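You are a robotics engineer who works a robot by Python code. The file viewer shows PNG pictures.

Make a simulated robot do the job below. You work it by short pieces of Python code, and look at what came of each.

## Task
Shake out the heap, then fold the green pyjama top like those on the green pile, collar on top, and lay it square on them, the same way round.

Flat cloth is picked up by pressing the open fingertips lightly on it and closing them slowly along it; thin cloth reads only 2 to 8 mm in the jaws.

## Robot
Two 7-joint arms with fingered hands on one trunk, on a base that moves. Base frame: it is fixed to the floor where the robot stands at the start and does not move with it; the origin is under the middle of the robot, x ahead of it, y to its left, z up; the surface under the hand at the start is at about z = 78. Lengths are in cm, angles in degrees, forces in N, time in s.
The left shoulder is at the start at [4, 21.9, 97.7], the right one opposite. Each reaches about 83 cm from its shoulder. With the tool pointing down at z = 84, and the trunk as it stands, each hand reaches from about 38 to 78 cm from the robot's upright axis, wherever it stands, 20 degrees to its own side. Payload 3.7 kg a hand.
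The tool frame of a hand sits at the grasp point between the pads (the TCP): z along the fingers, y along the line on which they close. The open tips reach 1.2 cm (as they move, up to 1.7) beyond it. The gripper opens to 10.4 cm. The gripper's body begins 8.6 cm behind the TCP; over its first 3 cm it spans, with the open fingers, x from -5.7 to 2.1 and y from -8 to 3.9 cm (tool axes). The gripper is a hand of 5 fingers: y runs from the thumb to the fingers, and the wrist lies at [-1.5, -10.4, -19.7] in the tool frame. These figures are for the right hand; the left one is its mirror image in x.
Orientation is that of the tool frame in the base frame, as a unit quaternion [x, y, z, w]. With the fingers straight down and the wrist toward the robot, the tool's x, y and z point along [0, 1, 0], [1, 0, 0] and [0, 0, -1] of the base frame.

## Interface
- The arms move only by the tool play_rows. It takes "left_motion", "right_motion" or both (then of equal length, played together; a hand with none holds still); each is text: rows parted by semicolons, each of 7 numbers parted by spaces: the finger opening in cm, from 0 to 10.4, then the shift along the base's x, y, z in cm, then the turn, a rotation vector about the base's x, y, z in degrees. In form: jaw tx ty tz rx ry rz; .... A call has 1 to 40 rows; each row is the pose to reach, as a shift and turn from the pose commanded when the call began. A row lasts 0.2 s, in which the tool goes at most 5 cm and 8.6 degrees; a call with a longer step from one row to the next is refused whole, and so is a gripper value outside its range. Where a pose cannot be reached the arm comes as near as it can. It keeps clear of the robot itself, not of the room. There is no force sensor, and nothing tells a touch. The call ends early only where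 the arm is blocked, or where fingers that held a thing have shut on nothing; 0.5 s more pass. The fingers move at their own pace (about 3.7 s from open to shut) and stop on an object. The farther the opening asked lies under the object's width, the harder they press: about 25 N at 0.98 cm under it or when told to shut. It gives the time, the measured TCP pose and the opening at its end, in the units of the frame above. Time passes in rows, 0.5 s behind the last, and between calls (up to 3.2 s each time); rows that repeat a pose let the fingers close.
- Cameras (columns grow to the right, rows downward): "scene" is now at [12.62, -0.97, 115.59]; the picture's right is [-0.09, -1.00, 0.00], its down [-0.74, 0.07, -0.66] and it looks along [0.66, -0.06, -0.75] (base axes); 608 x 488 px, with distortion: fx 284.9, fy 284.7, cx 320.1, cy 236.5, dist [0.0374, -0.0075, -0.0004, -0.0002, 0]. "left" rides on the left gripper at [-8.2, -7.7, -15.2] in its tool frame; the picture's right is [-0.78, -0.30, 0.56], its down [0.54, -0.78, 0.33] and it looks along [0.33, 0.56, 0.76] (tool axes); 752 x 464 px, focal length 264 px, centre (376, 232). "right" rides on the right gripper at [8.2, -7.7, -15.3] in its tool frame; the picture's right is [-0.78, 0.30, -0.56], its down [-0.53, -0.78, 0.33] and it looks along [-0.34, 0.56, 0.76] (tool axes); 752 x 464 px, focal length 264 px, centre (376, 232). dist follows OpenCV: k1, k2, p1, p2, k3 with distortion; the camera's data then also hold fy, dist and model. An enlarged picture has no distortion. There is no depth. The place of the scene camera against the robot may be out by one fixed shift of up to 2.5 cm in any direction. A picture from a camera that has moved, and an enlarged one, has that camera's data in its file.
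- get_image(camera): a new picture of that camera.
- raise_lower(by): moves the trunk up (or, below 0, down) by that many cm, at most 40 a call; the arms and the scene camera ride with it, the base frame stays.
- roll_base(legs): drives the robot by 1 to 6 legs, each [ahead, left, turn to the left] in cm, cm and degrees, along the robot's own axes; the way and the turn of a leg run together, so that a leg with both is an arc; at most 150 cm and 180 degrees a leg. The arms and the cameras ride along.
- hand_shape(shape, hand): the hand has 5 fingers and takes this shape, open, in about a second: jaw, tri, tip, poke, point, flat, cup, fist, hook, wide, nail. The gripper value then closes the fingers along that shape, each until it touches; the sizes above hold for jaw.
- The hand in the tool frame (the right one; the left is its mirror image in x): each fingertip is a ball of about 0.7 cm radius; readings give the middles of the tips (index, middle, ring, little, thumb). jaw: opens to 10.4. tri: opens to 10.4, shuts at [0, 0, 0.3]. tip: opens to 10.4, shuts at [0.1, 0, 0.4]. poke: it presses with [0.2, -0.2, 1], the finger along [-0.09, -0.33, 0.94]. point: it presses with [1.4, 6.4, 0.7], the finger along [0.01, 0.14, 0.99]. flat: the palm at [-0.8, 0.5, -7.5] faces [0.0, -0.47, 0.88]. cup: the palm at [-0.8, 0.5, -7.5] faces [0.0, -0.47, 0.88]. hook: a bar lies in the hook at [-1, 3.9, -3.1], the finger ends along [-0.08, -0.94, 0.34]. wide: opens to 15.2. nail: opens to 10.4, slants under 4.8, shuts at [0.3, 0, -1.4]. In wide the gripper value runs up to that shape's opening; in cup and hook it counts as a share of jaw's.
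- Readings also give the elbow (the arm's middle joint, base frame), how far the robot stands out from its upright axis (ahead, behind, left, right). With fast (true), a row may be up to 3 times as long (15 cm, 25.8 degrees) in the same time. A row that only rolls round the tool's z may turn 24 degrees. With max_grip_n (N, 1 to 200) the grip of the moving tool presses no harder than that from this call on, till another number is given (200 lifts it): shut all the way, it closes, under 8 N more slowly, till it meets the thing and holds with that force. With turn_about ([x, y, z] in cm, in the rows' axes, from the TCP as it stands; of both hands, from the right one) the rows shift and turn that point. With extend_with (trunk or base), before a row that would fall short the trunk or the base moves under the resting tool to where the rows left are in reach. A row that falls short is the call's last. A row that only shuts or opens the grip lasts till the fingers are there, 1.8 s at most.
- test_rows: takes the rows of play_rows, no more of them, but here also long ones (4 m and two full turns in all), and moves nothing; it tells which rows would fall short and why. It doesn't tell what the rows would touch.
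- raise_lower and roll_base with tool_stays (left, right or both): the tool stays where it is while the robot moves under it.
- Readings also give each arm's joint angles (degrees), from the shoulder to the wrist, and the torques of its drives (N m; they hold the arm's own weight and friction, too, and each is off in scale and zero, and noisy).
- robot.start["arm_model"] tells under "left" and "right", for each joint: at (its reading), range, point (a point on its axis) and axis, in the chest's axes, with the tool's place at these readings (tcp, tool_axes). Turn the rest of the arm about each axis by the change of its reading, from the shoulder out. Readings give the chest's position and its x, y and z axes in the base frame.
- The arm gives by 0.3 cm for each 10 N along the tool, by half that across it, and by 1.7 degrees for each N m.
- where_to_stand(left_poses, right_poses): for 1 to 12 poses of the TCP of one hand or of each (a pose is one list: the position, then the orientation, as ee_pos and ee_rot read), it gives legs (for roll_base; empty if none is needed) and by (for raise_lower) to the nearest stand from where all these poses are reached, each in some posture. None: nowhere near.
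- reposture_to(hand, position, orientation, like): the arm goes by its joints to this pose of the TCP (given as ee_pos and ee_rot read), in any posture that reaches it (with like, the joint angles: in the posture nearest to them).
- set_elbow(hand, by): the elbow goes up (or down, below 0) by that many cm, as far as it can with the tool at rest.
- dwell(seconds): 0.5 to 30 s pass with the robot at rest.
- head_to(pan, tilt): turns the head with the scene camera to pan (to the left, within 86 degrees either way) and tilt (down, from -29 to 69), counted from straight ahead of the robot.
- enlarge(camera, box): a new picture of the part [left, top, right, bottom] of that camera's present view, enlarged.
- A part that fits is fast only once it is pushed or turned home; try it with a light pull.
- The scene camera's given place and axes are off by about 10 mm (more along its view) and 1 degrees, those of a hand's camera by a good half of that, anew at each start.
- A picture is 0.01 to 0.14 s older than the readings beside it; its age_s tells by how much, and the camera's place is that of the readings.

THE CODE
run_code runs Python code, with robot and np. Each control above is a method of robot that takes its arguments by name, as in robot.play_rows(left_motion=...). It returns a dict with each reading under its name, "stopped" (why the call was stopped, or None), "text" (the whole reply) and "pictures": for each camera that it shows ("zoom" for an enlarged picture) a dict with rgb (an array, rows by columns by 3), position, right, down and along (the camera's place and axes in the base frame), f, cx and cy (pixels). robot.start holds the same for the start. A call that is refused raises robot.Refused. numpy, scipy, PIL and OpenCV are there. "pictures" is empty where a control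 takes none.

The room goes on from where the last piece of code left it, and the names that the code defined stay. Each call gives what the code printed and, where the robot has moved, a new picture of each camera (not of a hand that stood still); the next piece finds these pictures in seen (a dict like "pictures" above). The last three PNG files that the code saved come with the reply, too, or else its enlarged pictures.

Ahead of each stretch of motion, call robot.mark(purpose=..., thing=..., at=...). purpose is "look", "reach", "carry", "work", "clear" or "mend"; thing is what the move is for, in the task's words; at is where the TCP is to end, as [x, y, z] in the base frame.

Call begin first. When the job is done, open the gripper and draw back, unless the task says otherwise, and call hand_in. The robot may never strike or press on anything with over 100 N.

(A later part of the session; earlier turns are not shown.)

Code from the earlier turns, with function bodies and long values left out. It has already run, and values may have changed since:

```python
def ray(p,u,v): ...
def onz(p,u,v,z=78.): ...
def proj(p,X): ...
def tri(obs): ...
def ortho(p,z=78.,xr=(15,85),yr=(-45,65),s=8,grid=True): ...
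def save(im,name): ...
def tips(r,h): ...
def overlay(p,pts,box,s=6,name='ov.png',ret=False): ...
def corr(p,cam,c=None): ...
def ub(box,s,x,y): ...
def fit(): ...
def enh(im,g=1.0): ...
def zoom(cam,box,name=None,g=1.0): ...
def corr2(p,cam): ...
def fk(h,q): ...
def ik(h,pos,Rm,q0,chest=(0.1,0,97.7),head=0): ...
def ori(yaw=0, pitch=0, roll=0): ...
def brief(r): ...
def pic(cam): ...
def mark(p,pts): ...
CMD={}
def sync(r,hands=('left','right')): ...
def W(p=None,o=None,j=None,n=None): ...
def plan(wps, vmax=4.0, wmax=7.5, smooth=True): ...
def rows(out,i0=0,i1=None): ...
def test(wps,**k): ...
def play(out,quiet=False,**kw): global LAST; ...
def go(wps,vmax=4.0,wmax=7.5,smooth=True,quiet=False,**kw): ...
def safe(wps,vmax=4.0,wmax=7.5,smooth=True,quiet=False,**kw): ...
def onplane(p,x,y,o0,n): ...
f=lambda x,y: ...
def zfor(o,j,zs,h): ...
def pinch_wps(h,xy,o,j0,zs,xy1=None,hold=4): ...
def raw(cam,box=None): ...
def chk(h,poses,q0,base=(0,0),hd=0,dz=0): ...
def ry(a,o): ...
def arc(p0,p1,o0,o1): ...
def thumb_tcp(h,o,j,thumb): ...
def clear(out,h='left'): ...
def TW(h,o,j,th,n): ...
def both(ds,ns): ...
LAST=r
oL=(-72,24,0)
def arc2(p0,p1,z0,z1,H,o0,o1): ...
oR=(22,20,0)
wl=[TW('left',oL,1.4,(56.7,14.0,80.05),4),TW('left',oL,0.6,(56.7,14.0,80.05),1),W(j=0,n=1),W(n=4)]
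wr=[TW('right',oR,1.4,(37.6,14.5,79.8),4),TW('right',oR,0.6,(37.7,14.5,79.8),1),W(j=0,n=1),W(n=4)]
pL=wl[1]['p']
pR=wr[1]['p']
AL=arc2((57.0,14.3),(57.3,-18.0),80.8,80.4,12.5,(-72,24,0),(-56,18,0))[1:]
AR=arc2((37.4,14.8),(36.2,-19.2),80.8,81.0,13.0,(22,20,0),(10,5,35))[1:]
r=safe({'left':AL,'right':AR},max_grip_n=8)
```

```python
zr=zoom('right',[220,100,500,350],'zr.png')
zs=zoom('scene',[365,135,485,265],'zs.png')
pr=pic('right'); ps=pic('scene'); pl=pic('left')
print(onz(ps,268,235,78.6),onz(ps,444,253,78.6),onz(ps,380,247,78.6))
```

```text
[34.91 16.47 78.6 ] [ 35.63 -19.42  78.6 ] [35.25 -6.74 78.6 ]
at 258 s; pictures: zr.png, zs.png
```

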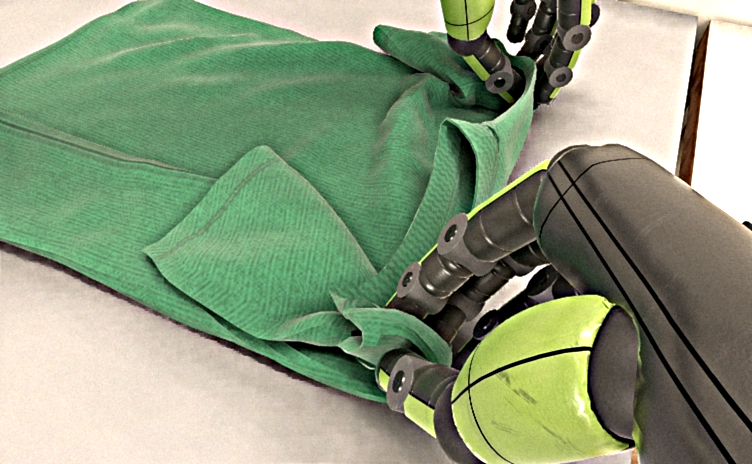

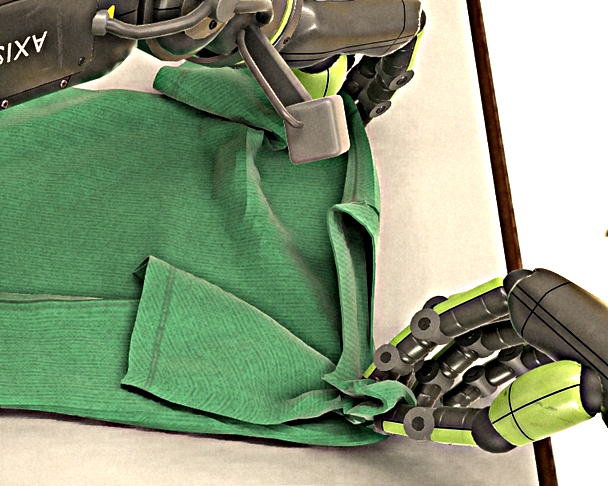

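```python
oL=(-56,18,0)
wl=[TW('left',oL,1.6,(56.9,-18.2,79.7),2),TW('left',oL,3.0,(56.9,-20.5,79.55),3),TW('left',oL,3.2,(56.9,-23.0,79.55),3),TW('left',oL,3.2,(56.5,-23.5,84),2),W((55,-8,92),(-60,20,0),4.5,4),W((54,14,90),(-50,20,0),4.5,5)]
wr=[W((36.2,-19.4,81),None,1.6,2),W((36.2,-19.8,81.1),None,3.2,3),W((36.2,-21.5,82),None,4.2,3),W((36.2,-23,85),None,4.2,2),W((37,-22,89),(35,15,20),3.5,4),W((38,-20,91),(60,20,0),3,5)]
robot.mark(purpose='mend',thing='green pyjama top (let go of the shoulders)',at=[54,14,90])
r=safe({'left':wl,'right':wr},max_grip_n=8)
zs=zoom('scene',[245,100,485,290],'zs.png')
```

```text
NOT PLAYED 21 left hand would fall short: row 5, 6, 7, 8, 9, 10 (row 5: the arm would meet the robot's body; short by 0.5 cm and 0.0 degrees; another posture of the arm reaches the last pose; with extend_with the robot looks for a place from which the rows are in reach)
left fingertips at the last pose, as now bent (base frame): [[54.0, 13.0, 90.0], [55.5, 13.9, 90.1], [56.3, 15.4, 90.2], [57.4, 16.6, 91.4], [53.5, 14.4, 89.7]]
right fingertips at the last pose, as now bent (base frame): [[38.0, -18.8, 91.0], [39.6, -19.4, 91.1], [40.6, -21.0, 91.2], [41.8, -21.9, 92.4], [37.6, -20.6, 90.5]]
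Traceback (most recent call last):
  File "code108", line 5, in <module>
    r=safe({'left':wl,'right':wr},max_grip_n=8)
  File "code22", line 8, in safe
    print('NOT PLAYED',n,t); raise RuntimeError('unreachable')
                             ^^^^^^^^^^^^^^^^^^^^^^^^^^^^^^^^^
RuntimeError: unreachable
at 258 s; pictures: scene
```

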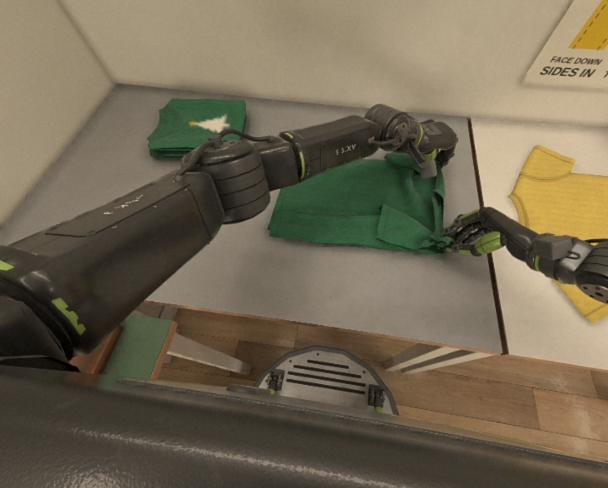

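```python
def ok(wps):
    out=plan(wps); n=len(list(out.values())[0][0])
    idx=np.unique(np.linspace(0,n-1,min(n,40)).round().astype(int)); d=rows({h:(P[idx],R[idx],J[idx]) for h,(P,R,J) in out.items()})
    t=robot.test_rows(**d)['text']
    return [l[:230] for l in t.split('\n') if 'fingertips' not in l]
for o2 in [(-58,30,0),(-60,36,0),(-66,36,0),(-60,42,0)]:
    o1=tuple((np.array(oL)*0.6+np.array(o2)*0.4))
    wl=[TW('left',o1,1.6,(56.9,-18.2,79.7),2),TW('left',o2,3.0,(56.9,-20.5,79.55),3),TW('left',o2,3.2,(56.9,-23.0,79.55),3),TW('left',o2,3.2,(56.5,-23.0,84),2),W((55,-8,92),(-60,25,0),4.5,4),W((54,14,90),(-50,20,0),4.5,5)]
    print(o2,ok({'left':wl,'right':wr}))
```

```text
(-58, 30, 0) ["left hand would fall short: row 8 (row 8: the arm would meet the robot's body; short by 0.5 cm and 0.0 degrees; another posture of the arm reaches the last pose; with extend_with the robot looks for a place from which the rows are"]
(-60, 36, 0) ['left hand would fall short: row 8 (row 8: the arm is stretched; short by 0.4 cm and 0.0 degrees; another posture of the arm reaches the last pose; with extend_with the robot looks for a place from which the rows are in reach)']
(-66, 36, 0) ['left hand would fall short: row 6, 7, 8, 9 (row 6: the arm is stretched; short by 1.0 cm and 0.0 degrees; another posture of the arm reaches the last pose; with extend_with the robot looks for a place from which the rows are in re']
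(-60, 42, 0) ['every row is in reach']
at 258 s; pictures: scene
```

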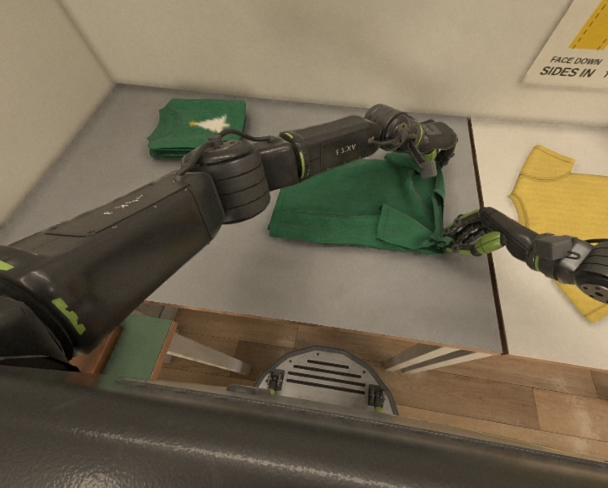

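```python
o2=(-60,42,0); o1=(-58,28,0)
wl=[TW('left',o1,1.6,(56.9,-18.2,79.8),2),TW('left',o2,3.0,(56.9,-20.5,79.6),3),TW('left',o2,3.2,(56.9,-23.0,79.6),3),TW('left',o2,3.2,(56.5,-23.0,84),2),W((55,-8,92),(-60,25,0),4.5,4),W((54,14,90),(-50,20,0),4.5,5)]
r=safe({'left':wl,'right':wr},max_grip_n=8)
zs=zoom('scene',[245,100,485,290],'zs.png')
```

```text
t 264.0 stopped None
left [54.01, 13.9, 90.02] [0.926, 0.336, 0.059, 0.163] gap 4.37 q [105.6, 42.2, -135.0, 92.6, 20.3, 6.8, 77.4] tq [15.83, -1.74, 6.62, -1.29, 0.19, 0.25, 0.1]
right [37.99, -20.06, 91.06] [0.254, 0.952, 0.167, 0.044] gap 3.15 q [50.1, 78.4, -65.8, 119.1, 111.1, -30.0, -42.5] tq [8.51, 5.91, 5.82, 2.41, 0.37, 0.72, 0.06]
[-2.91, 0.38, 115.92] [-3.18, 0.3, 0.1]
err {'left': 0.1, 'right': 0.09}
at 264 s; pictures: scene, right, left, zs.png
```

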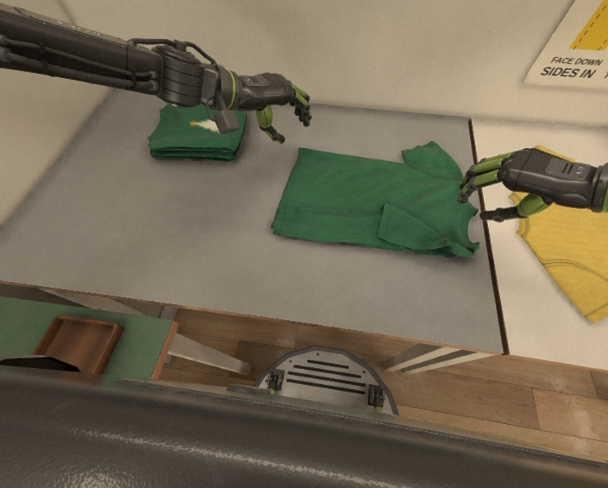

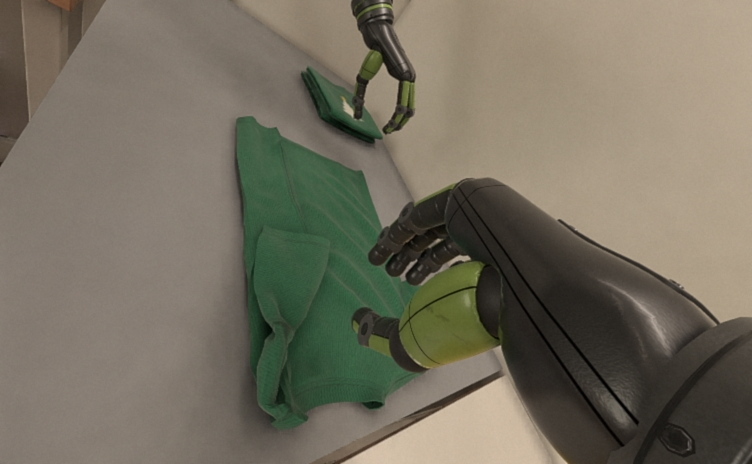

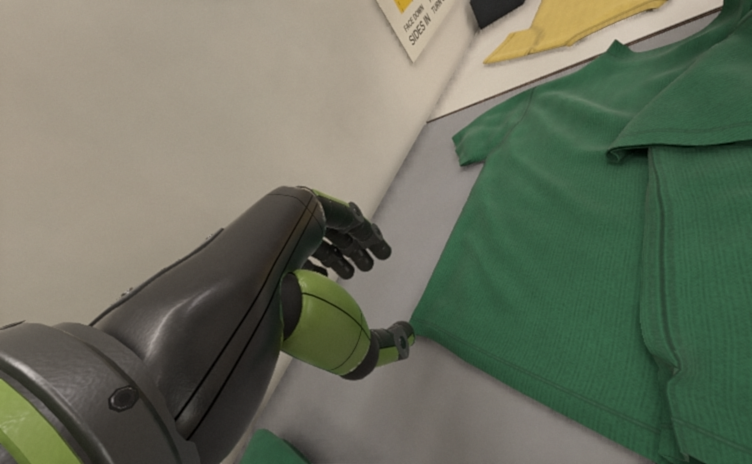

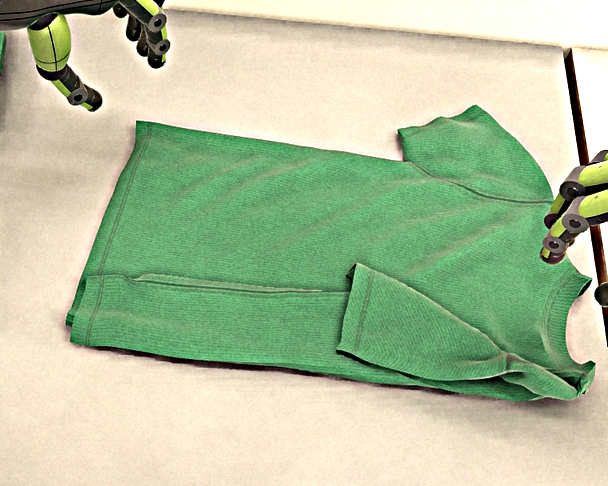

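```python
ps=pic('scene'); pl=pic('left'); pr=pic('right')
o=ortho(zs,78.7,(28,72),(-30,24),16); save(enh(o,0.6),'o.png')
zr=zoom('right',[220,280,420,450],'zr.png')
zs2=zoom('scene',[420,195,490,270],'zs2.png')
pts=dict(hemfar=(136,121),hemnear=(70,342),hemnear_low=(66,323),armpit=(404,161),cuff_in=(398,130),cuff_out=(476,105),junction=(552,201),neckfar=(591,279),necknear=(594,363),shnear=(577,398),crease_mid=(340,377),flap_edge=(250,289),flap_hem=(85,277),ncuff1=(356,263),ncuff2=(337,350))
for k,v in pts.items(): print(k,onz(zs,*v,78.6).round(1))
print(tri([(zs,136,121),(pl,410,322)]),tri([(zs,136,121),(pr,362,171)]))
print(tri([(zs,476,105),(pl,452,138)]),tri([(zs,398,130),(pl,461,166)]),tri([(zs,591,279),(pl,613,40)]))
print(tri([(zs,356,263),(pl,607,151)]))
```

```text
hemfar [60.6 14.7 78.6]
hemnear [35.2 15.7 78.6]
hemnear_low [36.9 16.4 78.6]
armpit [ 58.9 -11.4  78.6]
cuff_in [ 62.9 -10.9  78.6]
cuff_out [ 67.4 -18.6  78.6]
junction [ 55.8 -24.9  78.6]
neckfar [ 47.4 -27.3  78.6]
necknear [ 39.  -26.5  78.6]
shnear [ 35.7 -24.8  78.6]
crease_mid [35.  -6.3 78.6]
flap_edge [42.4  1.6 78.6]
flap_hem [41.7 15.8 78.6]
ncuff1 [46.3 -7.2 78.6]
ncuff2 [37.4 -5.9 78.6]
(array([57.99, 13.96, 81.4 ]), [0.22, 0.22]) (array([60.6 , 14.78, 78.17]), [0.29, 0.29])
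(array([ 66.6 , -18.31,  79.51]), [0.15, 0.15]) (array([ 62.42, -10.77,  79.16]), [0.1, 0.1]) (array([ 46.14, -26.35,  80.48]), [0.15, 0.15])
(array([45.3 , -7.  , 80.05]), [0.05, 0.05])
at 264 s; pictures: o.png, zr.png, zs2.png
```

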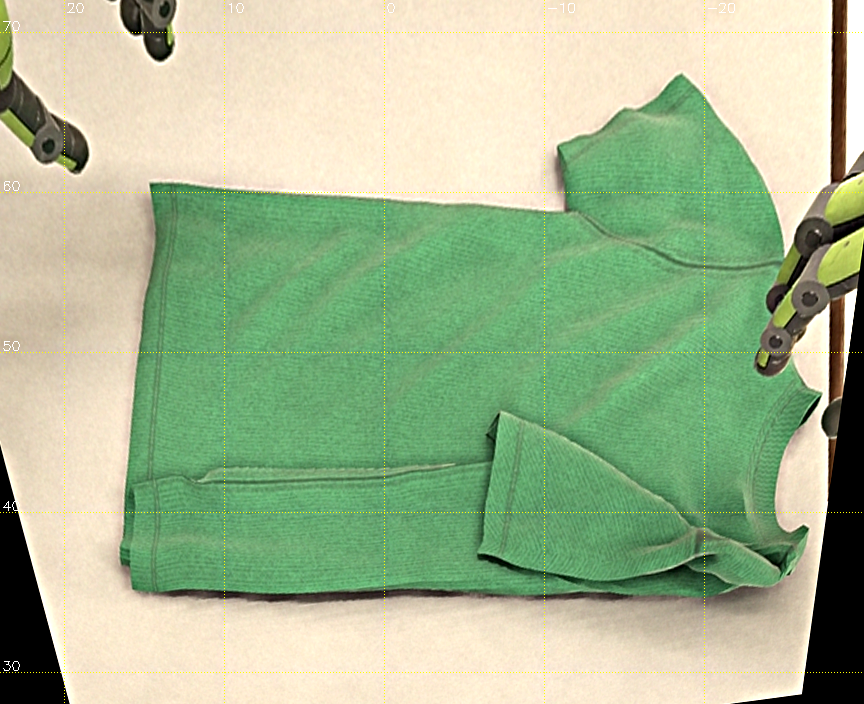

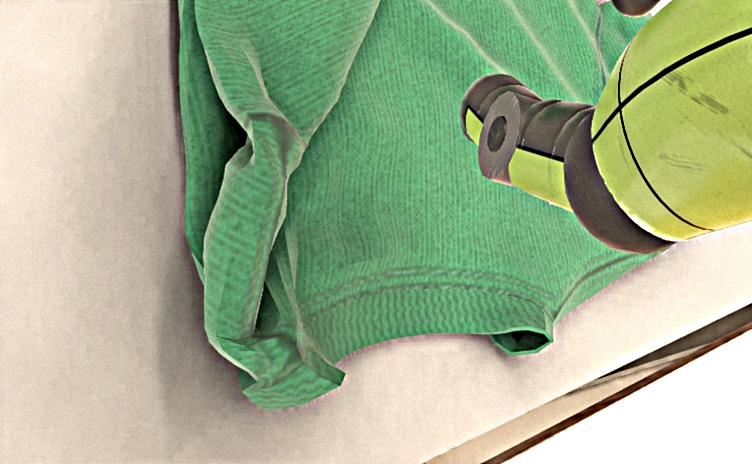

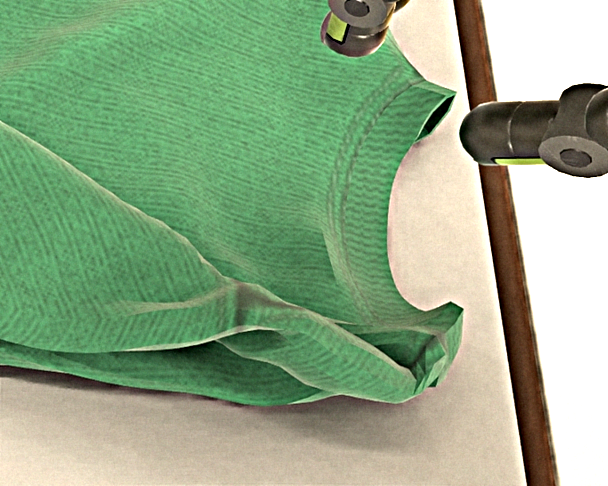

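```python
print('junction',tri([(zs2,243,285),(zr,280,116)]))
print('sh tip',tri([(zs2,416,392),(zr,213,346)]))
print('neck near',tri([(zs2,457,302),(zr,345,376)]))
print('neck far',tri([(zs2,456,92),(zr,553,342)]))
print('cuff2',tri([(zs,337,350),(pr,264,226)]),'cuff1',tri([(zs,356,263),(pr,330,240)]))
print(robot.start['arm_model']['left'].keys() if isinstance(robot.start['arm_model']['left'],dict) else '')
m=robot.start['arm_model']
for h in ('left','right'):
    js=m[h]['joints'] if 'joints' in m[h] else m[h]
    try: print(h,[j['range'] for j in js])
    except Exception as e: print(h,str(m[h])[:600])
qL=LAST['left_joint angles']; qR=LAST['right_joint angles']
chk('left',[((59,13,79.5),(-10,8,0)),((53,13,86),(-10,5,0)),((46,13,80),(-10,0,0)),((42,13,80),(-10,-5,0))],qL,(-3.18,0.3))
chk('right',[((64.5,-16.5,79.5),(30,10,0)),((53,-17,90),(10,5,0)),((42,-17,81),(-10,0,0)),((38,-17,81),(-10,-5,0))],qR,(-3.18,0.3))
```

```text
junction (array([ 36.8 , -18.66,  81.11]), [0.53, 0.53])
sh tip (array([ 34.74, -24.25,  79.62]), [0.5, 0.5])
neck near (array([ 38.48, -26.04,  79.21]), [0.34, 0.34])
neck far (array([ 47.27, -27.36,  78.59]), [0.19, 0.19])
cuff2 (array([37.08, -5.95, 78.46]), [0.36, 0.36]) cuff1 (array([45.59, -7.08, 79.17]), [0.25, 0.25])
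dict_keys(['at', 'range', 'point', 'axis', 'slides', 'tcp', 'tool_axes'])
left {'at': [114.74, 56.37, -73.98, 110.36, 85.36, -97.4, 52.6], 'range': [[-66.0, 170.0], [-23.0, 147.0], [-147.0, 147.0], [2.0, 144.0], [-164.0, 164.0], [-115.0, 115.0], [-172.0, 172.0]], 'point': [[3.88, 15.05, 0.07], [3.88, 21.9, 0.07], [8.67, 29.82, 2.28], [21.05, 47.25, 8.61], [26.14, 41.04, 13.85], [34.06, 25.34, 23.18], [37.41, 25.33, 18.82]], 'axis': [[0.0, -1.0, -0.0001], [-0.4196, -0.0001, 0.9077], [-0.5027, -0.8326, -0.2325], [0.6118, -0.1527, -0.7761], [-0.3976, 0.7888, -0.4687], [-0.632, -0.6057, -0.4834], [-0.6084, 0.0015, 0.7936]], 'slides': [False, False, False, False, False, False
right {'at': [119.52, 45.69, -77.81, 88.39, -95.54, 96.32, -137.76], 'range': [[-66.0, 170.0], [-23.0, 147.0], [-147.0, 147.0], [2.0, 144.0], [-164.0, 164.0], [-115.0, 115.0], [-172.0, 172.0]], 'point': [[3.88, -15.08, 0.06], [3.88, -21.93, 0.06], [9.66, -28.74, 3.34], [24.16, -43.26, 12.06], [30.22, -38.52, 17.76], [40.59, -25.33, 28.48], [43.93, -25.32, 24.11]], 'axis': [[0.0, -1.0, -0.0001], [0.4938, 0.0001, -0.8696], [0.6075, -0.7156, 0.3448], [-0.614, -0.1476, 0.7754], [0.5208, 0.6624, 0.5385], [-0.5311, 0.7453, -0.4032], [0.607, 0.0026, -0.7947]], 'slides': [False, False, False, False, False, 
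   l (59, 13, 79.5) (-10, 8, 0) [  93.   23. -132.   80.   36.  -31.   95.] 0.0
   l (53, 13, 86) (-10, 5, 0) [ 106.   29. -134.  100.   43.  -39.   94.] 0.0
   l (46, 13, 80) (-10, 0, 0) [  99.   31. -134.  108.   34.  -46.  101.] 0.0
   l (42, 13, 80) (-10, -5, 0) [ 101.   32. -135.  114.   39.  -48.  100.] 0.0
   r (64.5, -16.5, 79.5) (30, 10, 0) [ 65.  29. -78.  56.  78. -31.  -7.] 0.0
   r (53, -17, 90) (10, 5, 0) [ 65.  46. -70. 103.  43. -66.  49.] 0.0
   r (42, -17, 81) (-10, 0, 0) [ 50.  46. -74. 119.  24. -84.  80.] 0.0
   r (38, -17, 81) (-10, -5, 0) [ 49.  49. -73. 125.  28. -87.  82.] 0.0
at 264 s; pictures: none, as the robot has not moved
```

```python
wr=[W((33.5,-19.5,85),(20,12,0),1.3,5),W((32.6,-19.5,80.8),(12,6,0),1.3,3),W((37,-19.3,80.7),(12,4,0),1.3,3),W((42.5,-19,80.6),(12,2,0),1.3,4),W((47,-18.5,84.5),(16,5,0),2.2,2),W((64,-16.6,84.5),(28,8,0),4.4,6)]
wl=[W((55,13.7,89),(-40,18,0),4.5,5),W((56,13.5,88),(-32,15,0),4.5,3),W((57,13.2,87),(-25,12,0),4.5,3),W((58,13,86),(-15,10,0),4.5,4),W((58.5,12.8,85.2),(-10,8,0),4.5,2),W((59.3,12.6,84),(-3,5,0),4.5,6)]
robot.mark(purpose='mend',thing='green pyjama top (smooth near shoulder, reach far side)',at=[64,-16.6,84.5])
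r=safe({'left':wl,'right':wr},max_grip_n=8)
zs=zoom('scene',[245,100,485,290],'zs.png')
```

```text
t 269.9 stopped None
left [59.26, 12.65, 84.01] [0.726, 0.686, 0.031, 0.032] gap 4.37 q [95.2, 25.2, -123.6, 83.1, 48.8, -42.2, 84.3] tq [17.75, 0.36, 6.47, -1.06, -0.52, 0.21, 0.03]
right [63.99, -16.57, 84.48] [0.514, 0.855, 0.059, 0.035] gap 4.22 q [65.1, 32.0, -68.8, 65.0, 66.3, -42.5, 2.3] tq [16.57, 1.26, 6.08, 3.4, 0.06, 0.99, -0.04]
[-2.73, 0.35, 115.82] [-3.18, 0.3, 0.1]
err {'left': 0.06, 'right': 0.04}
at 270 s; pictures: scene, right, left, zs.png
```

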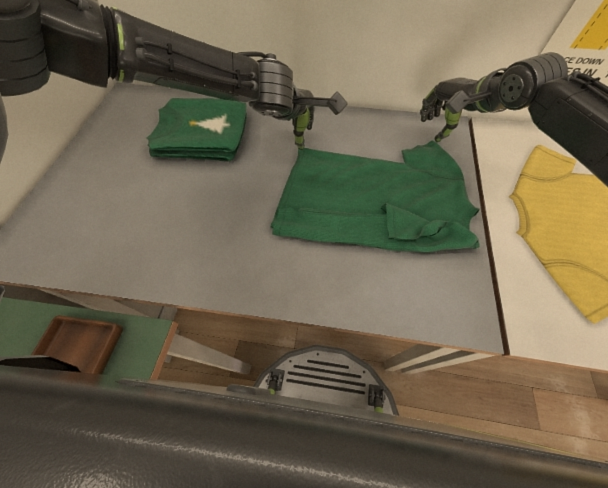

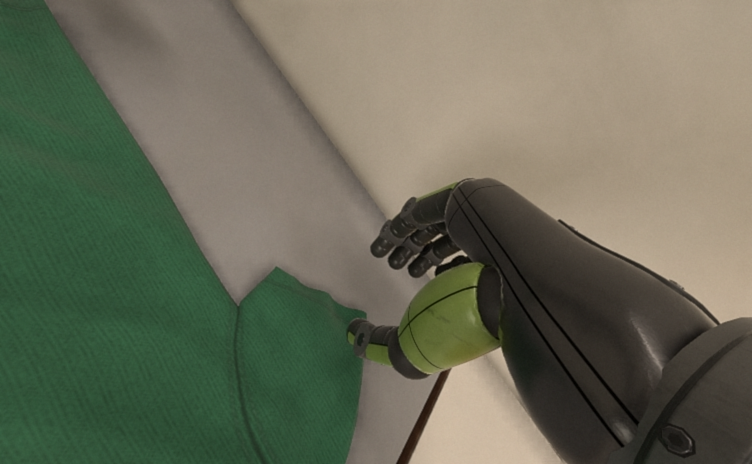

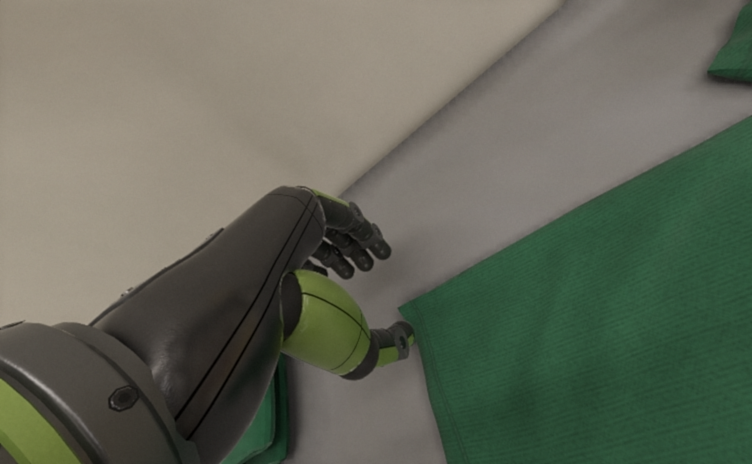

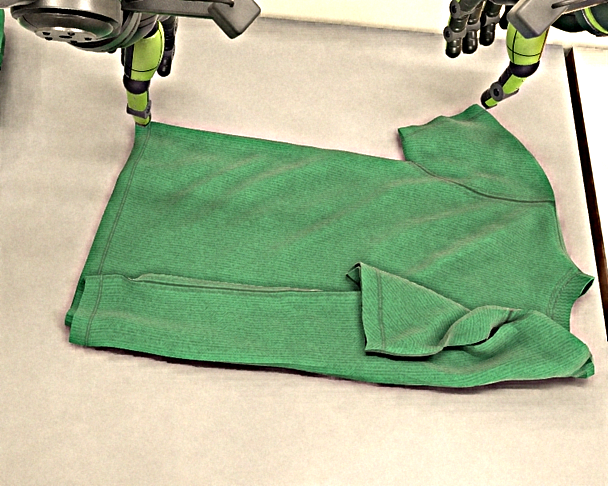

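```python
ps=pic('scene'); pl=pic('left'); pr=pic('right')
o=ortho(zs,78.7,(28,72),(-30,24),16); save(enh(o,0.6),'o.png')
print('hem corner',onz(pl,398,308,78.5).round(1),'edge',onz(pl,560,217,78.5).round(1),'hem',onz(pl,430,400,78.5).round(1))
for uv in [(277,266),(305,286),(331,294),(365,311),(239,305),(361,380)]: print(uv,onz(pr,*uv,78.2).round(1),onz(pr,*uv,79).round(1))
print(tri([(pr,277,266),(zs,398,130)]),tri([(pr,365,311),(zs,476,105)]),tri([(pr,239,305),(zs,404,161)]))
for uv in [(70,342),(340,376),(470,385),(530,377),(590,378),(593,360)]: print(uv,onz(zs,*uv,78.9).round(1))
zr=zoom('right',[220,230,400,380],'zr.png')
print(tips(LAST,'left').round(1)); print(tips(LAST,'right').round(1))
```

```text
hem corner [60.2 15.  78.5] edge [59.5  0.7 78.5] hem [52.9 15.1 78.5]
(277, 266) [ 62.  -11.3  78.2] [ 61.6 -11.4  79. ]
(305, 286) [ 62.9 -13.9  78.2] [ 62.5 -13.9  79. ]
(331, 294) [ 64.5 -15.8  78.2] [ 64.  -15.7  79. ]
(365, 311) [ 66.3 -19.   78.2] [ 65.7 -18.8  79. ]
(239, 305) [ 58.1 -12.4  78.2] [ 57.9 -12.4  79. ]
(361, 380) [ 62.2 -22.6  78.2] [ 61.7 -22.2  79. ]
(array([ 61.87, -11.06,  79.04]), [0.48, 0.48]) (array([ 64.42, -17.94,  80.99]), [0.35, 0.35]) (array([ 58.24, -11.86,  78.77]), [0.61, 0.61])
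(70, 342) [35.1 15.6 78.9]
(340, 376) [34.9 -6.2 78.9]
(470, 385) [ 35.5 -16.3  78.9]
(530, 377) [ 36.9 -21.1  78.9]
(590, 378) [ 37.4 -25.8  78.9]
(593, 360) [ 39.1 -26.2  78.9]
[[62.1 11.8 83.9]
 [62.2 13.6 83.8]
 [62.3 15.3 84.3]
 [62.6 16.8 85.5]
 [56.3 12.9 83.4]]
[[ 66.3 -14.7  84.5]
 [ 67.1 -16.1  84.5]
 [ 67.9 -17.7  84.8]
 [ 68.7 -19.   86. ]
 [ 61.4 -17.9  83.7]]
at 270 s; pictures: o.png, zr.png
```

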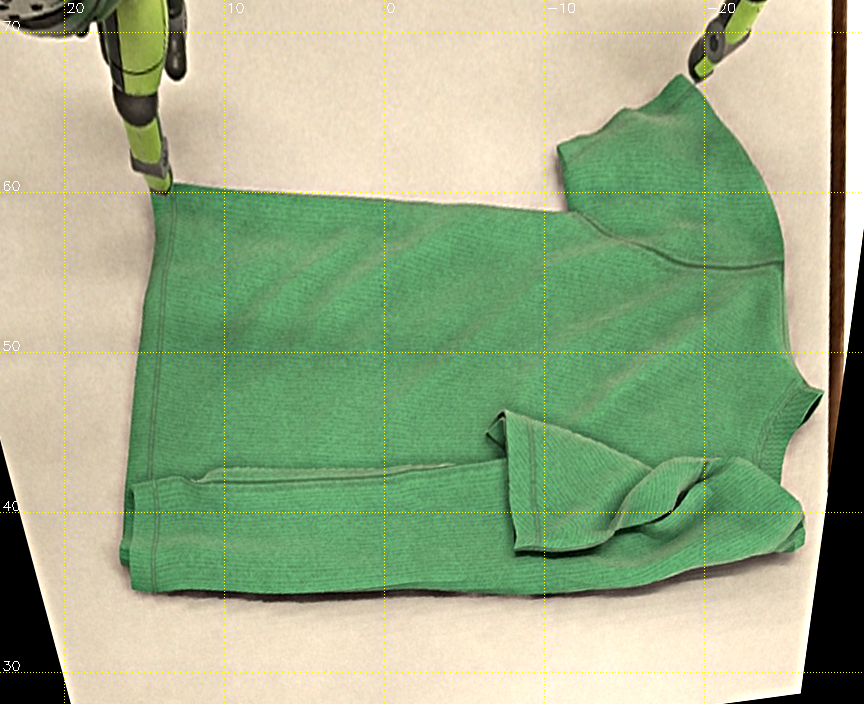

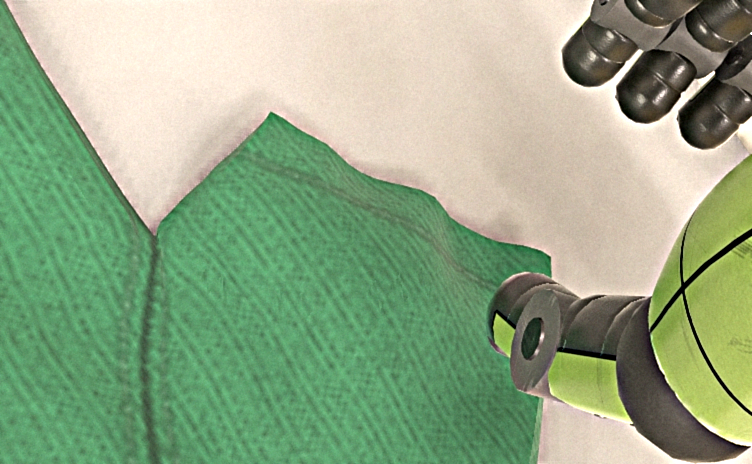

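```python
oL=(-3,0,0); oR=(28,0,0)
wl=pinch_wps('left',(59.5,12.4),oL,4.3,78.15,(58.0,12.5)); wr=pinch_wps('right',(63.85,-16.1),oR,4.3,77.8,(62.5,-16.8))
robot.mark(purpose='mend',thing='green pyjama top (take far hem corner and cuff)',at=[float(x) for x in wl[1]['p']])
r=safe({'left':wl[:1],'right':wr[:1]},max_grip_n=8)
print(CMD['left']['p'],CMD['right']['p'])
print(tips(r,'left').round(2)); print(tips(r,'right').round(2))
zl=zoom('left',[320,200,480,380],'zl.png'); zr=zoom('right',[280,200,440,380],'zr.png')
```

```text
t 271.0 stopped None
left [59.53, 12.37, 79.75] [0.726, 0.688, 0.002, -0.001] gap 4.33 q [88.7, 21.7, -121.1, 73.3, 56.0, -40.4, 75.0] tq [12.6, 0.23, 3.78, -0.26, -0.12, 0.0, 0.02]
right [63.78, -16.07, 79.06] [0.515, 0.857, 0.0, -0.001] gap 4.26 q [64.6, 23.9, -70.2, 50.9, 69.4, -45.1, -4.8] tq [16.35, 1.19, 3.97, 2.94, 0.1, 0.46, -0.06]
[-2.89, 0.35, 115.83] [-3.18, 0.3, 0.1]
err {'left': 0.52, 'right': 0.2}
[59.5  12.4  79.23] [ 63.85 -16.1   78.88]
[[62.32 11.56 79.4 ]
 [62.4  13.35 79.36]
 [62.6  14.86 79.78]
 [62.81 16.49 80.97]
 [56.55 12.65 79.42]]
[[ 66.05 -14.23  78.64]
 [ 66.85 -15.65  78.65]
 [ 67.69 -17.15  78.99]
 [ 68.66 -18.41  80.18]
 [ 61.2  -17.42  78.79]]
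at 271 s; pictures: scene, right, left, zl.png, zr.png
```

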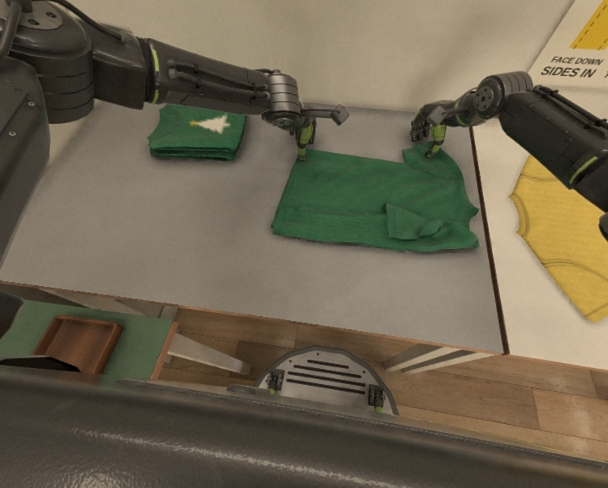

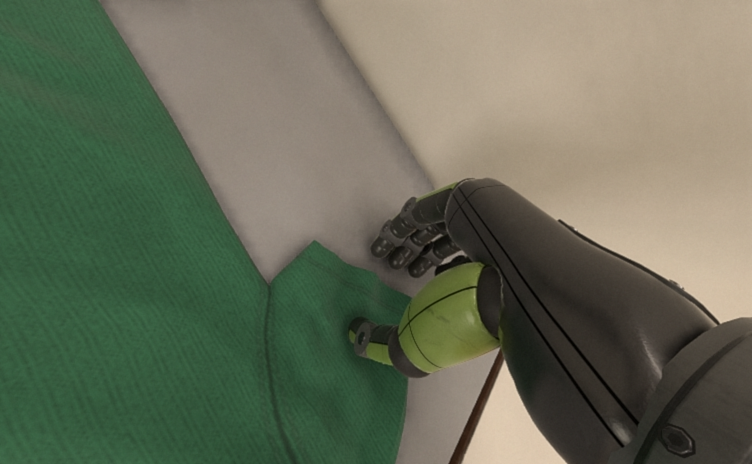

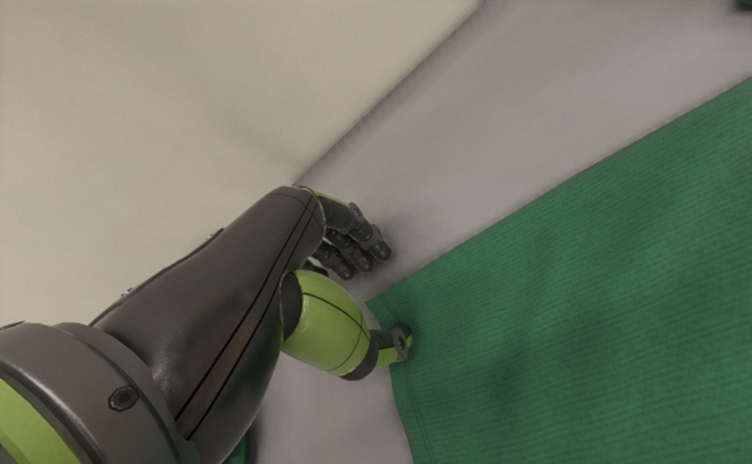

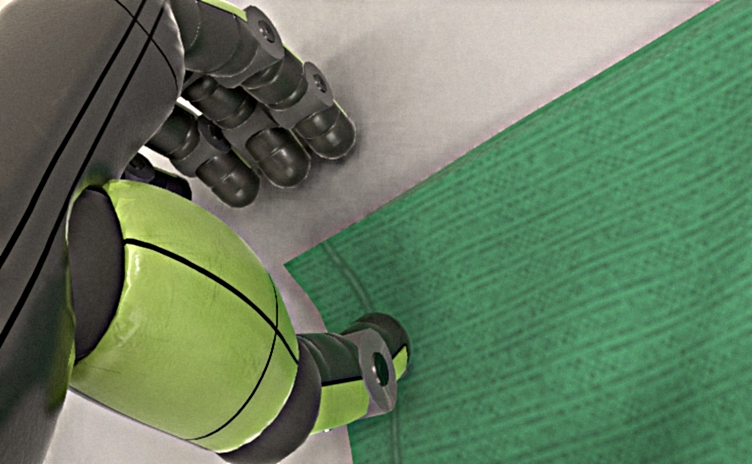

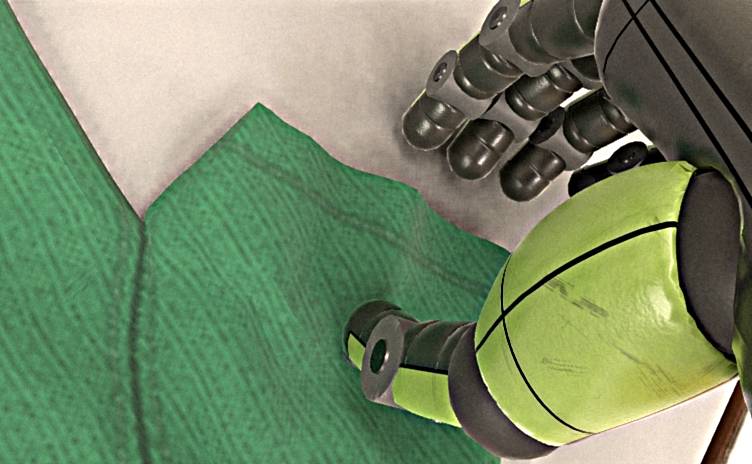

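```python
wl=pinch_wps('left',(59.5,12.4),oL,4.3,78.45,(58.0,12.5))[1:]; wr=pinch_wps('right',(63.85,-16.1),oR,4.3,77.8,(62.5,-16.8))[1:]
wl.append(W((56.8,12.6,82.2),None,None,3)); wr.append(W((60.8,-16.9,84),(24,0,0),None,3))
r=safe({'left':wl,'right':wr},max_grip_n=8)
zl=zoom('left',[300,180,520,400],'zl.png'); zr=zoom('right',[240,180,460,400],'zr.png')
```

```text
t 275.4 stopped None
left [56.71, 12.59, 82.26] [0.725, 0.688, 0.002, -0.001] gap 0.8 q [92.4, 26.6, -120.2, 84.9, 52.4, -45.8, 79.8] tq [16.57, 0.38, 6.36, -0.51, -0.5, 0.17, 0.05]
right [60.7, -16.92, 84.06] [0.544, 0.839, 0.001, 0.0] gap 1.22 q [66.8, 33.8, -71.9, 71.3, 62.1, -51.7, 13.6] tq [16.34, 2.02, 5.95, 3.11, -0.11, 0.71, 0.05]
[-2.74, 0.31, 115.81] [-3.18, 0.3, 0.1]
err {'left': 0.11, 'right': 0.12}
at 276 s; pictures: scene, right, left, zl.png, zr.png
```

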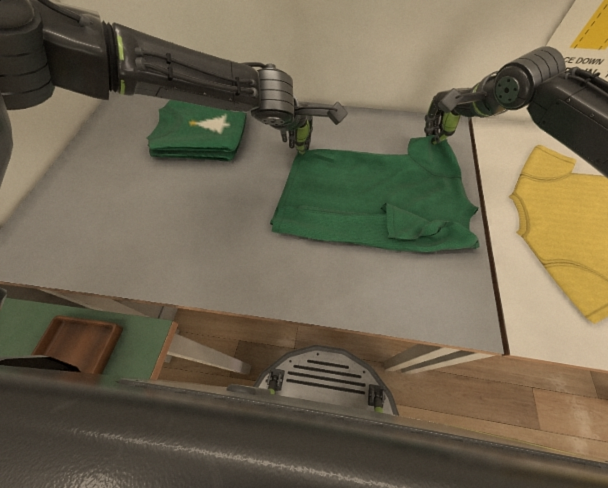

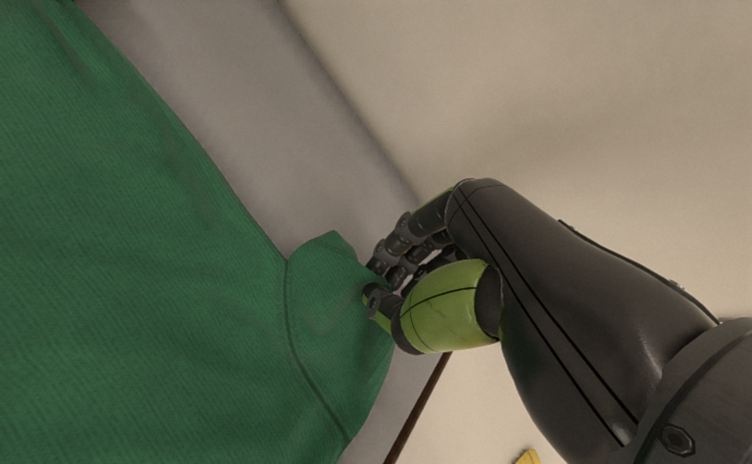

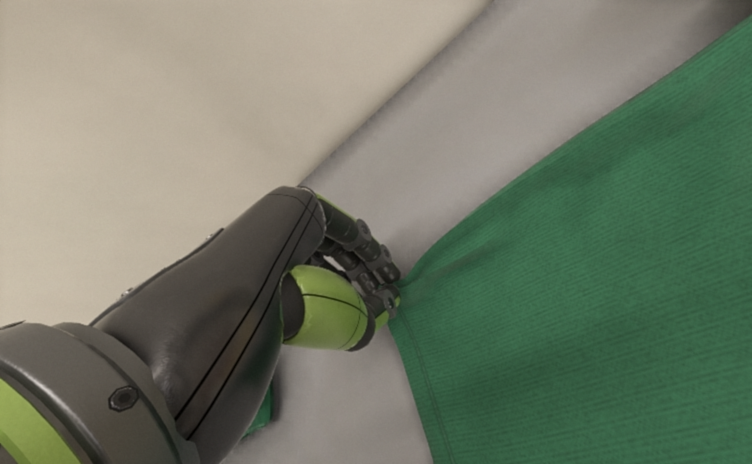

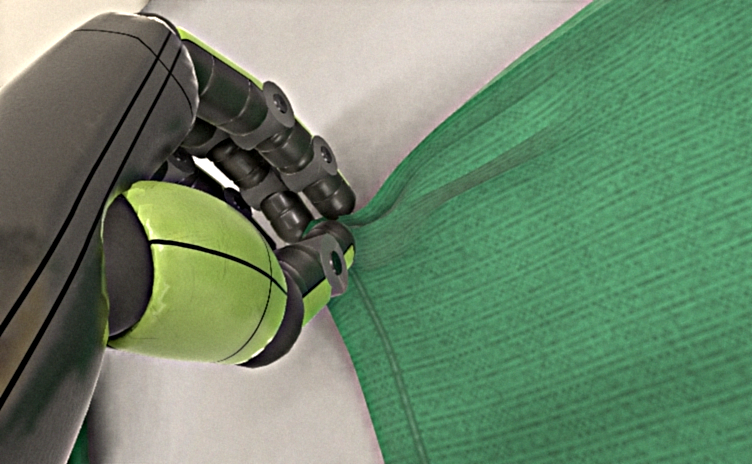

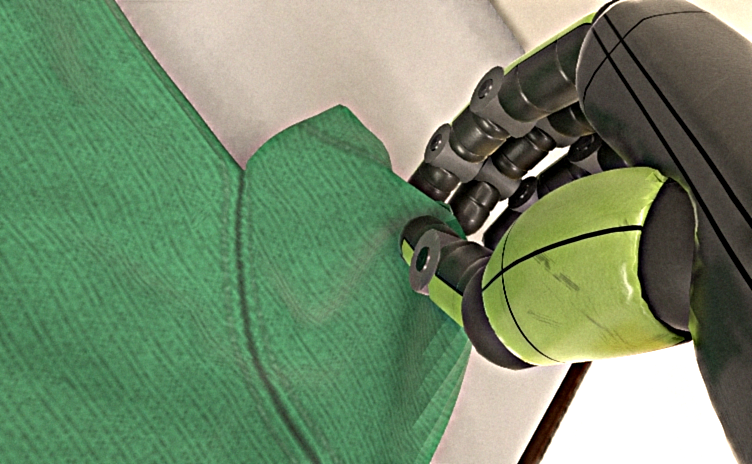

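```python
wl=[W((55.0,12.7,83.6),None,None,3),W((52.5,12.8,84),(-3,-3,0),None,3),W((49.9,12.9,82.8),(-3,-6,0),None,3),W((48.4,13.0,80.7),(-3,-8,0),None,3)]
wr=[W((57.3,-17,87.3),(16,0,0),None,3),W((51.5,-17,88.8),(5,-3,0),None,3),W((45.3,-17,86.3),(-6,-6,0),None,3),W((41.7,-17,82),(-14,-8,0),None,3)]
robot.mark(purpose='work',thing='green pyjama top (fold the far side in)',at=[48.4,13,80.7])
r=safe({'left':wl,'right':wr},max_grip_n=8)
zs=zoom('scene',[245,100,485,290],'zs.png')
o=ortho(zs,79,(28,72),(-30,24),16); save(enh(o,0.6),'o.png')
```

```text
t 279.4 stopped None
left [48.31, 12.95, 80.76] [0.723, 0.687, -0.047, -0.05] gap 0.53 q [93.2, 31.8, -121.3, 99.1, 54.0, -51.9, 83.6] tq [15.88, -0.08, 6.4, 0.11, -0.45, 0.14, 0.04]
right [41.67, -17.0, 82.09] [0.785, 0.615, -0.045, -0.056] gap 1.18 q [56.9, 45.7, -75.4, 116.4, 36.7, -86.9, 81.8] tq [12.38, 2.43, 5.54, 3.58, -0.56, 0.18, 0.01]
[-2.84, 0.33, 115.88] [-3.18, 0.3, 0.1]
err {'left': 0.12, 'right': 0.09}
at 279 s; pictures: scene, right, left, zs.png, o.png
```

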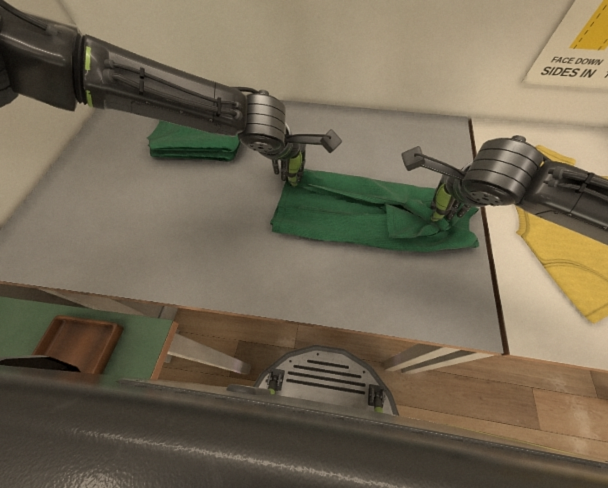

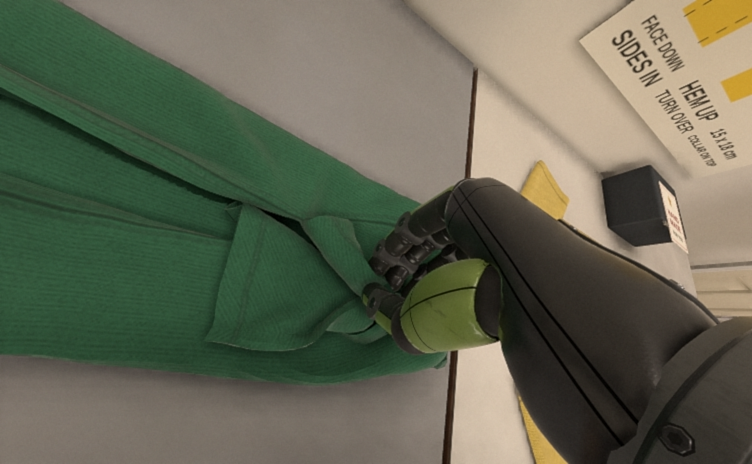

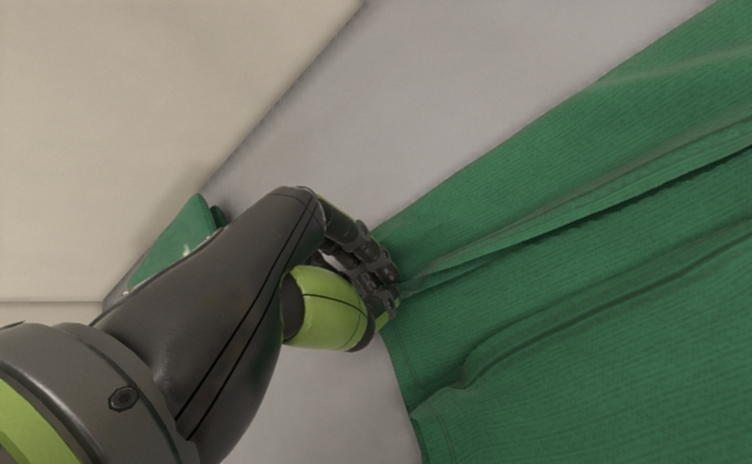

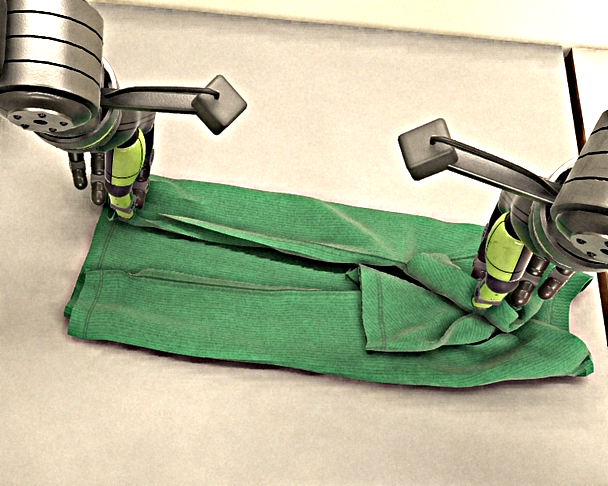

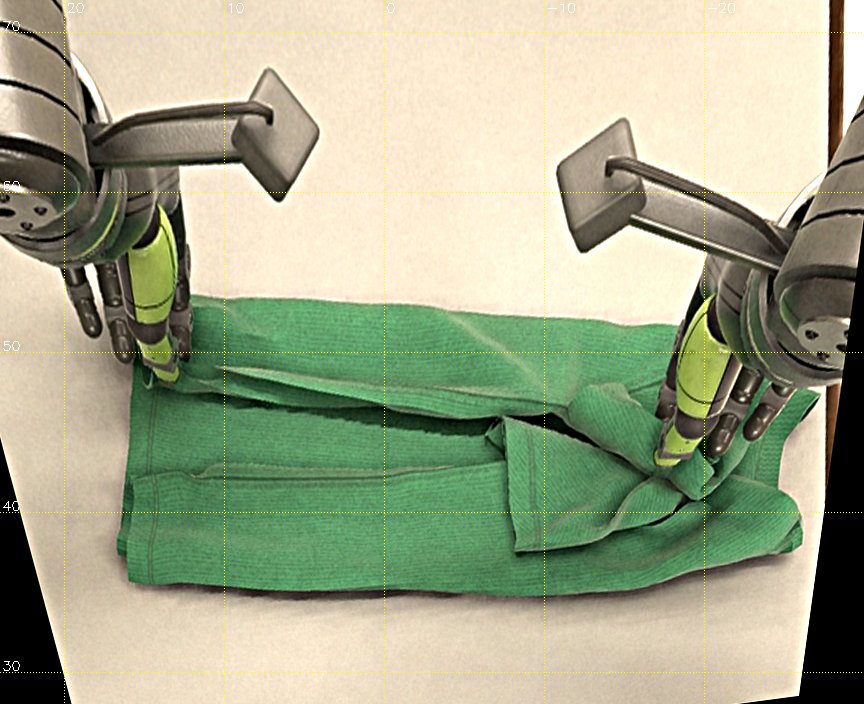

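```python
def FW(h,o,j,fin,n):
    s=1 if h=='right' else -1
    return W(np.array(fin,float)-ori(*o)@np.array([-0.25*s,j/2+0.75,0.37]),o,j,n)
oL=(-3,-18,0); oR=(-10,-16,0)
wl=[FW('left',(-3,-14,0),1.6,(48.9,12.6,80.1),2),FW('left',oL,2.8,(47.3,12.3,79.9),3),FW('left',oL,3.2,(44.6,12.0,79.9),3),W((43,11,84.5),(-3,-8,0),5,3),W((44.2,8.5,86),(-2,0,0),10.4,6)]
wr=[FW('right',(-12,-12,0),1.8,(42.4,-17.2,81.3),2),FW('right',oR,2.8,(41.3,-16.8,80.9),3),FW('right',oR,3.0,(38.9,-16.2,80.7),3),W((37.5,-16.2,85.5),(-6,-8,0),5,3),W((43.2,-15.5,86.5),(0,0,0),10.4,6)]
robot.mark(purpose='clear',thing='green pyjama top (far flap and sleeve)',at=[44.2,8.5,86])
r=safe({'left':wl,'right':wr},max_grip_n=8)
zs=zoom('scene',[245,100,485,290],'zs.png')
o=ortho(zs,79,(28,72),(-30,24),16); save(enh(o,0.6),'o.png')
```

```text
t 283.7 stopped None
left [44.16, 8.53, 86.05] [0.72, 0.694, -0.001, -0.001] gap 10.41 q [98.8, 29.3, -120.2, 115.1, 44.7, -64.7, 101.5] tq [14.74, 0.53, 6.25, 0.13, -0.61, -0.01, 0.04]
right [43.26, -15.47, 86.58] [0.708, 0.707, 0.0, 0.001] gap 10.37 q [60.4, 47.8, -74.6, 121.5, 34.4, -81.5, 71.7] tq [11.44, 3.03, 5.56, 3.09, -0.78, 0.29, -0.02]
[-2.84, 0.32, 115.82] [-3.18, 0.3, 0.1]
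err {'left': 0.07, 'right': 0.1}
at 284 s; pictures: scene, right, left, zs.png, o.png
```

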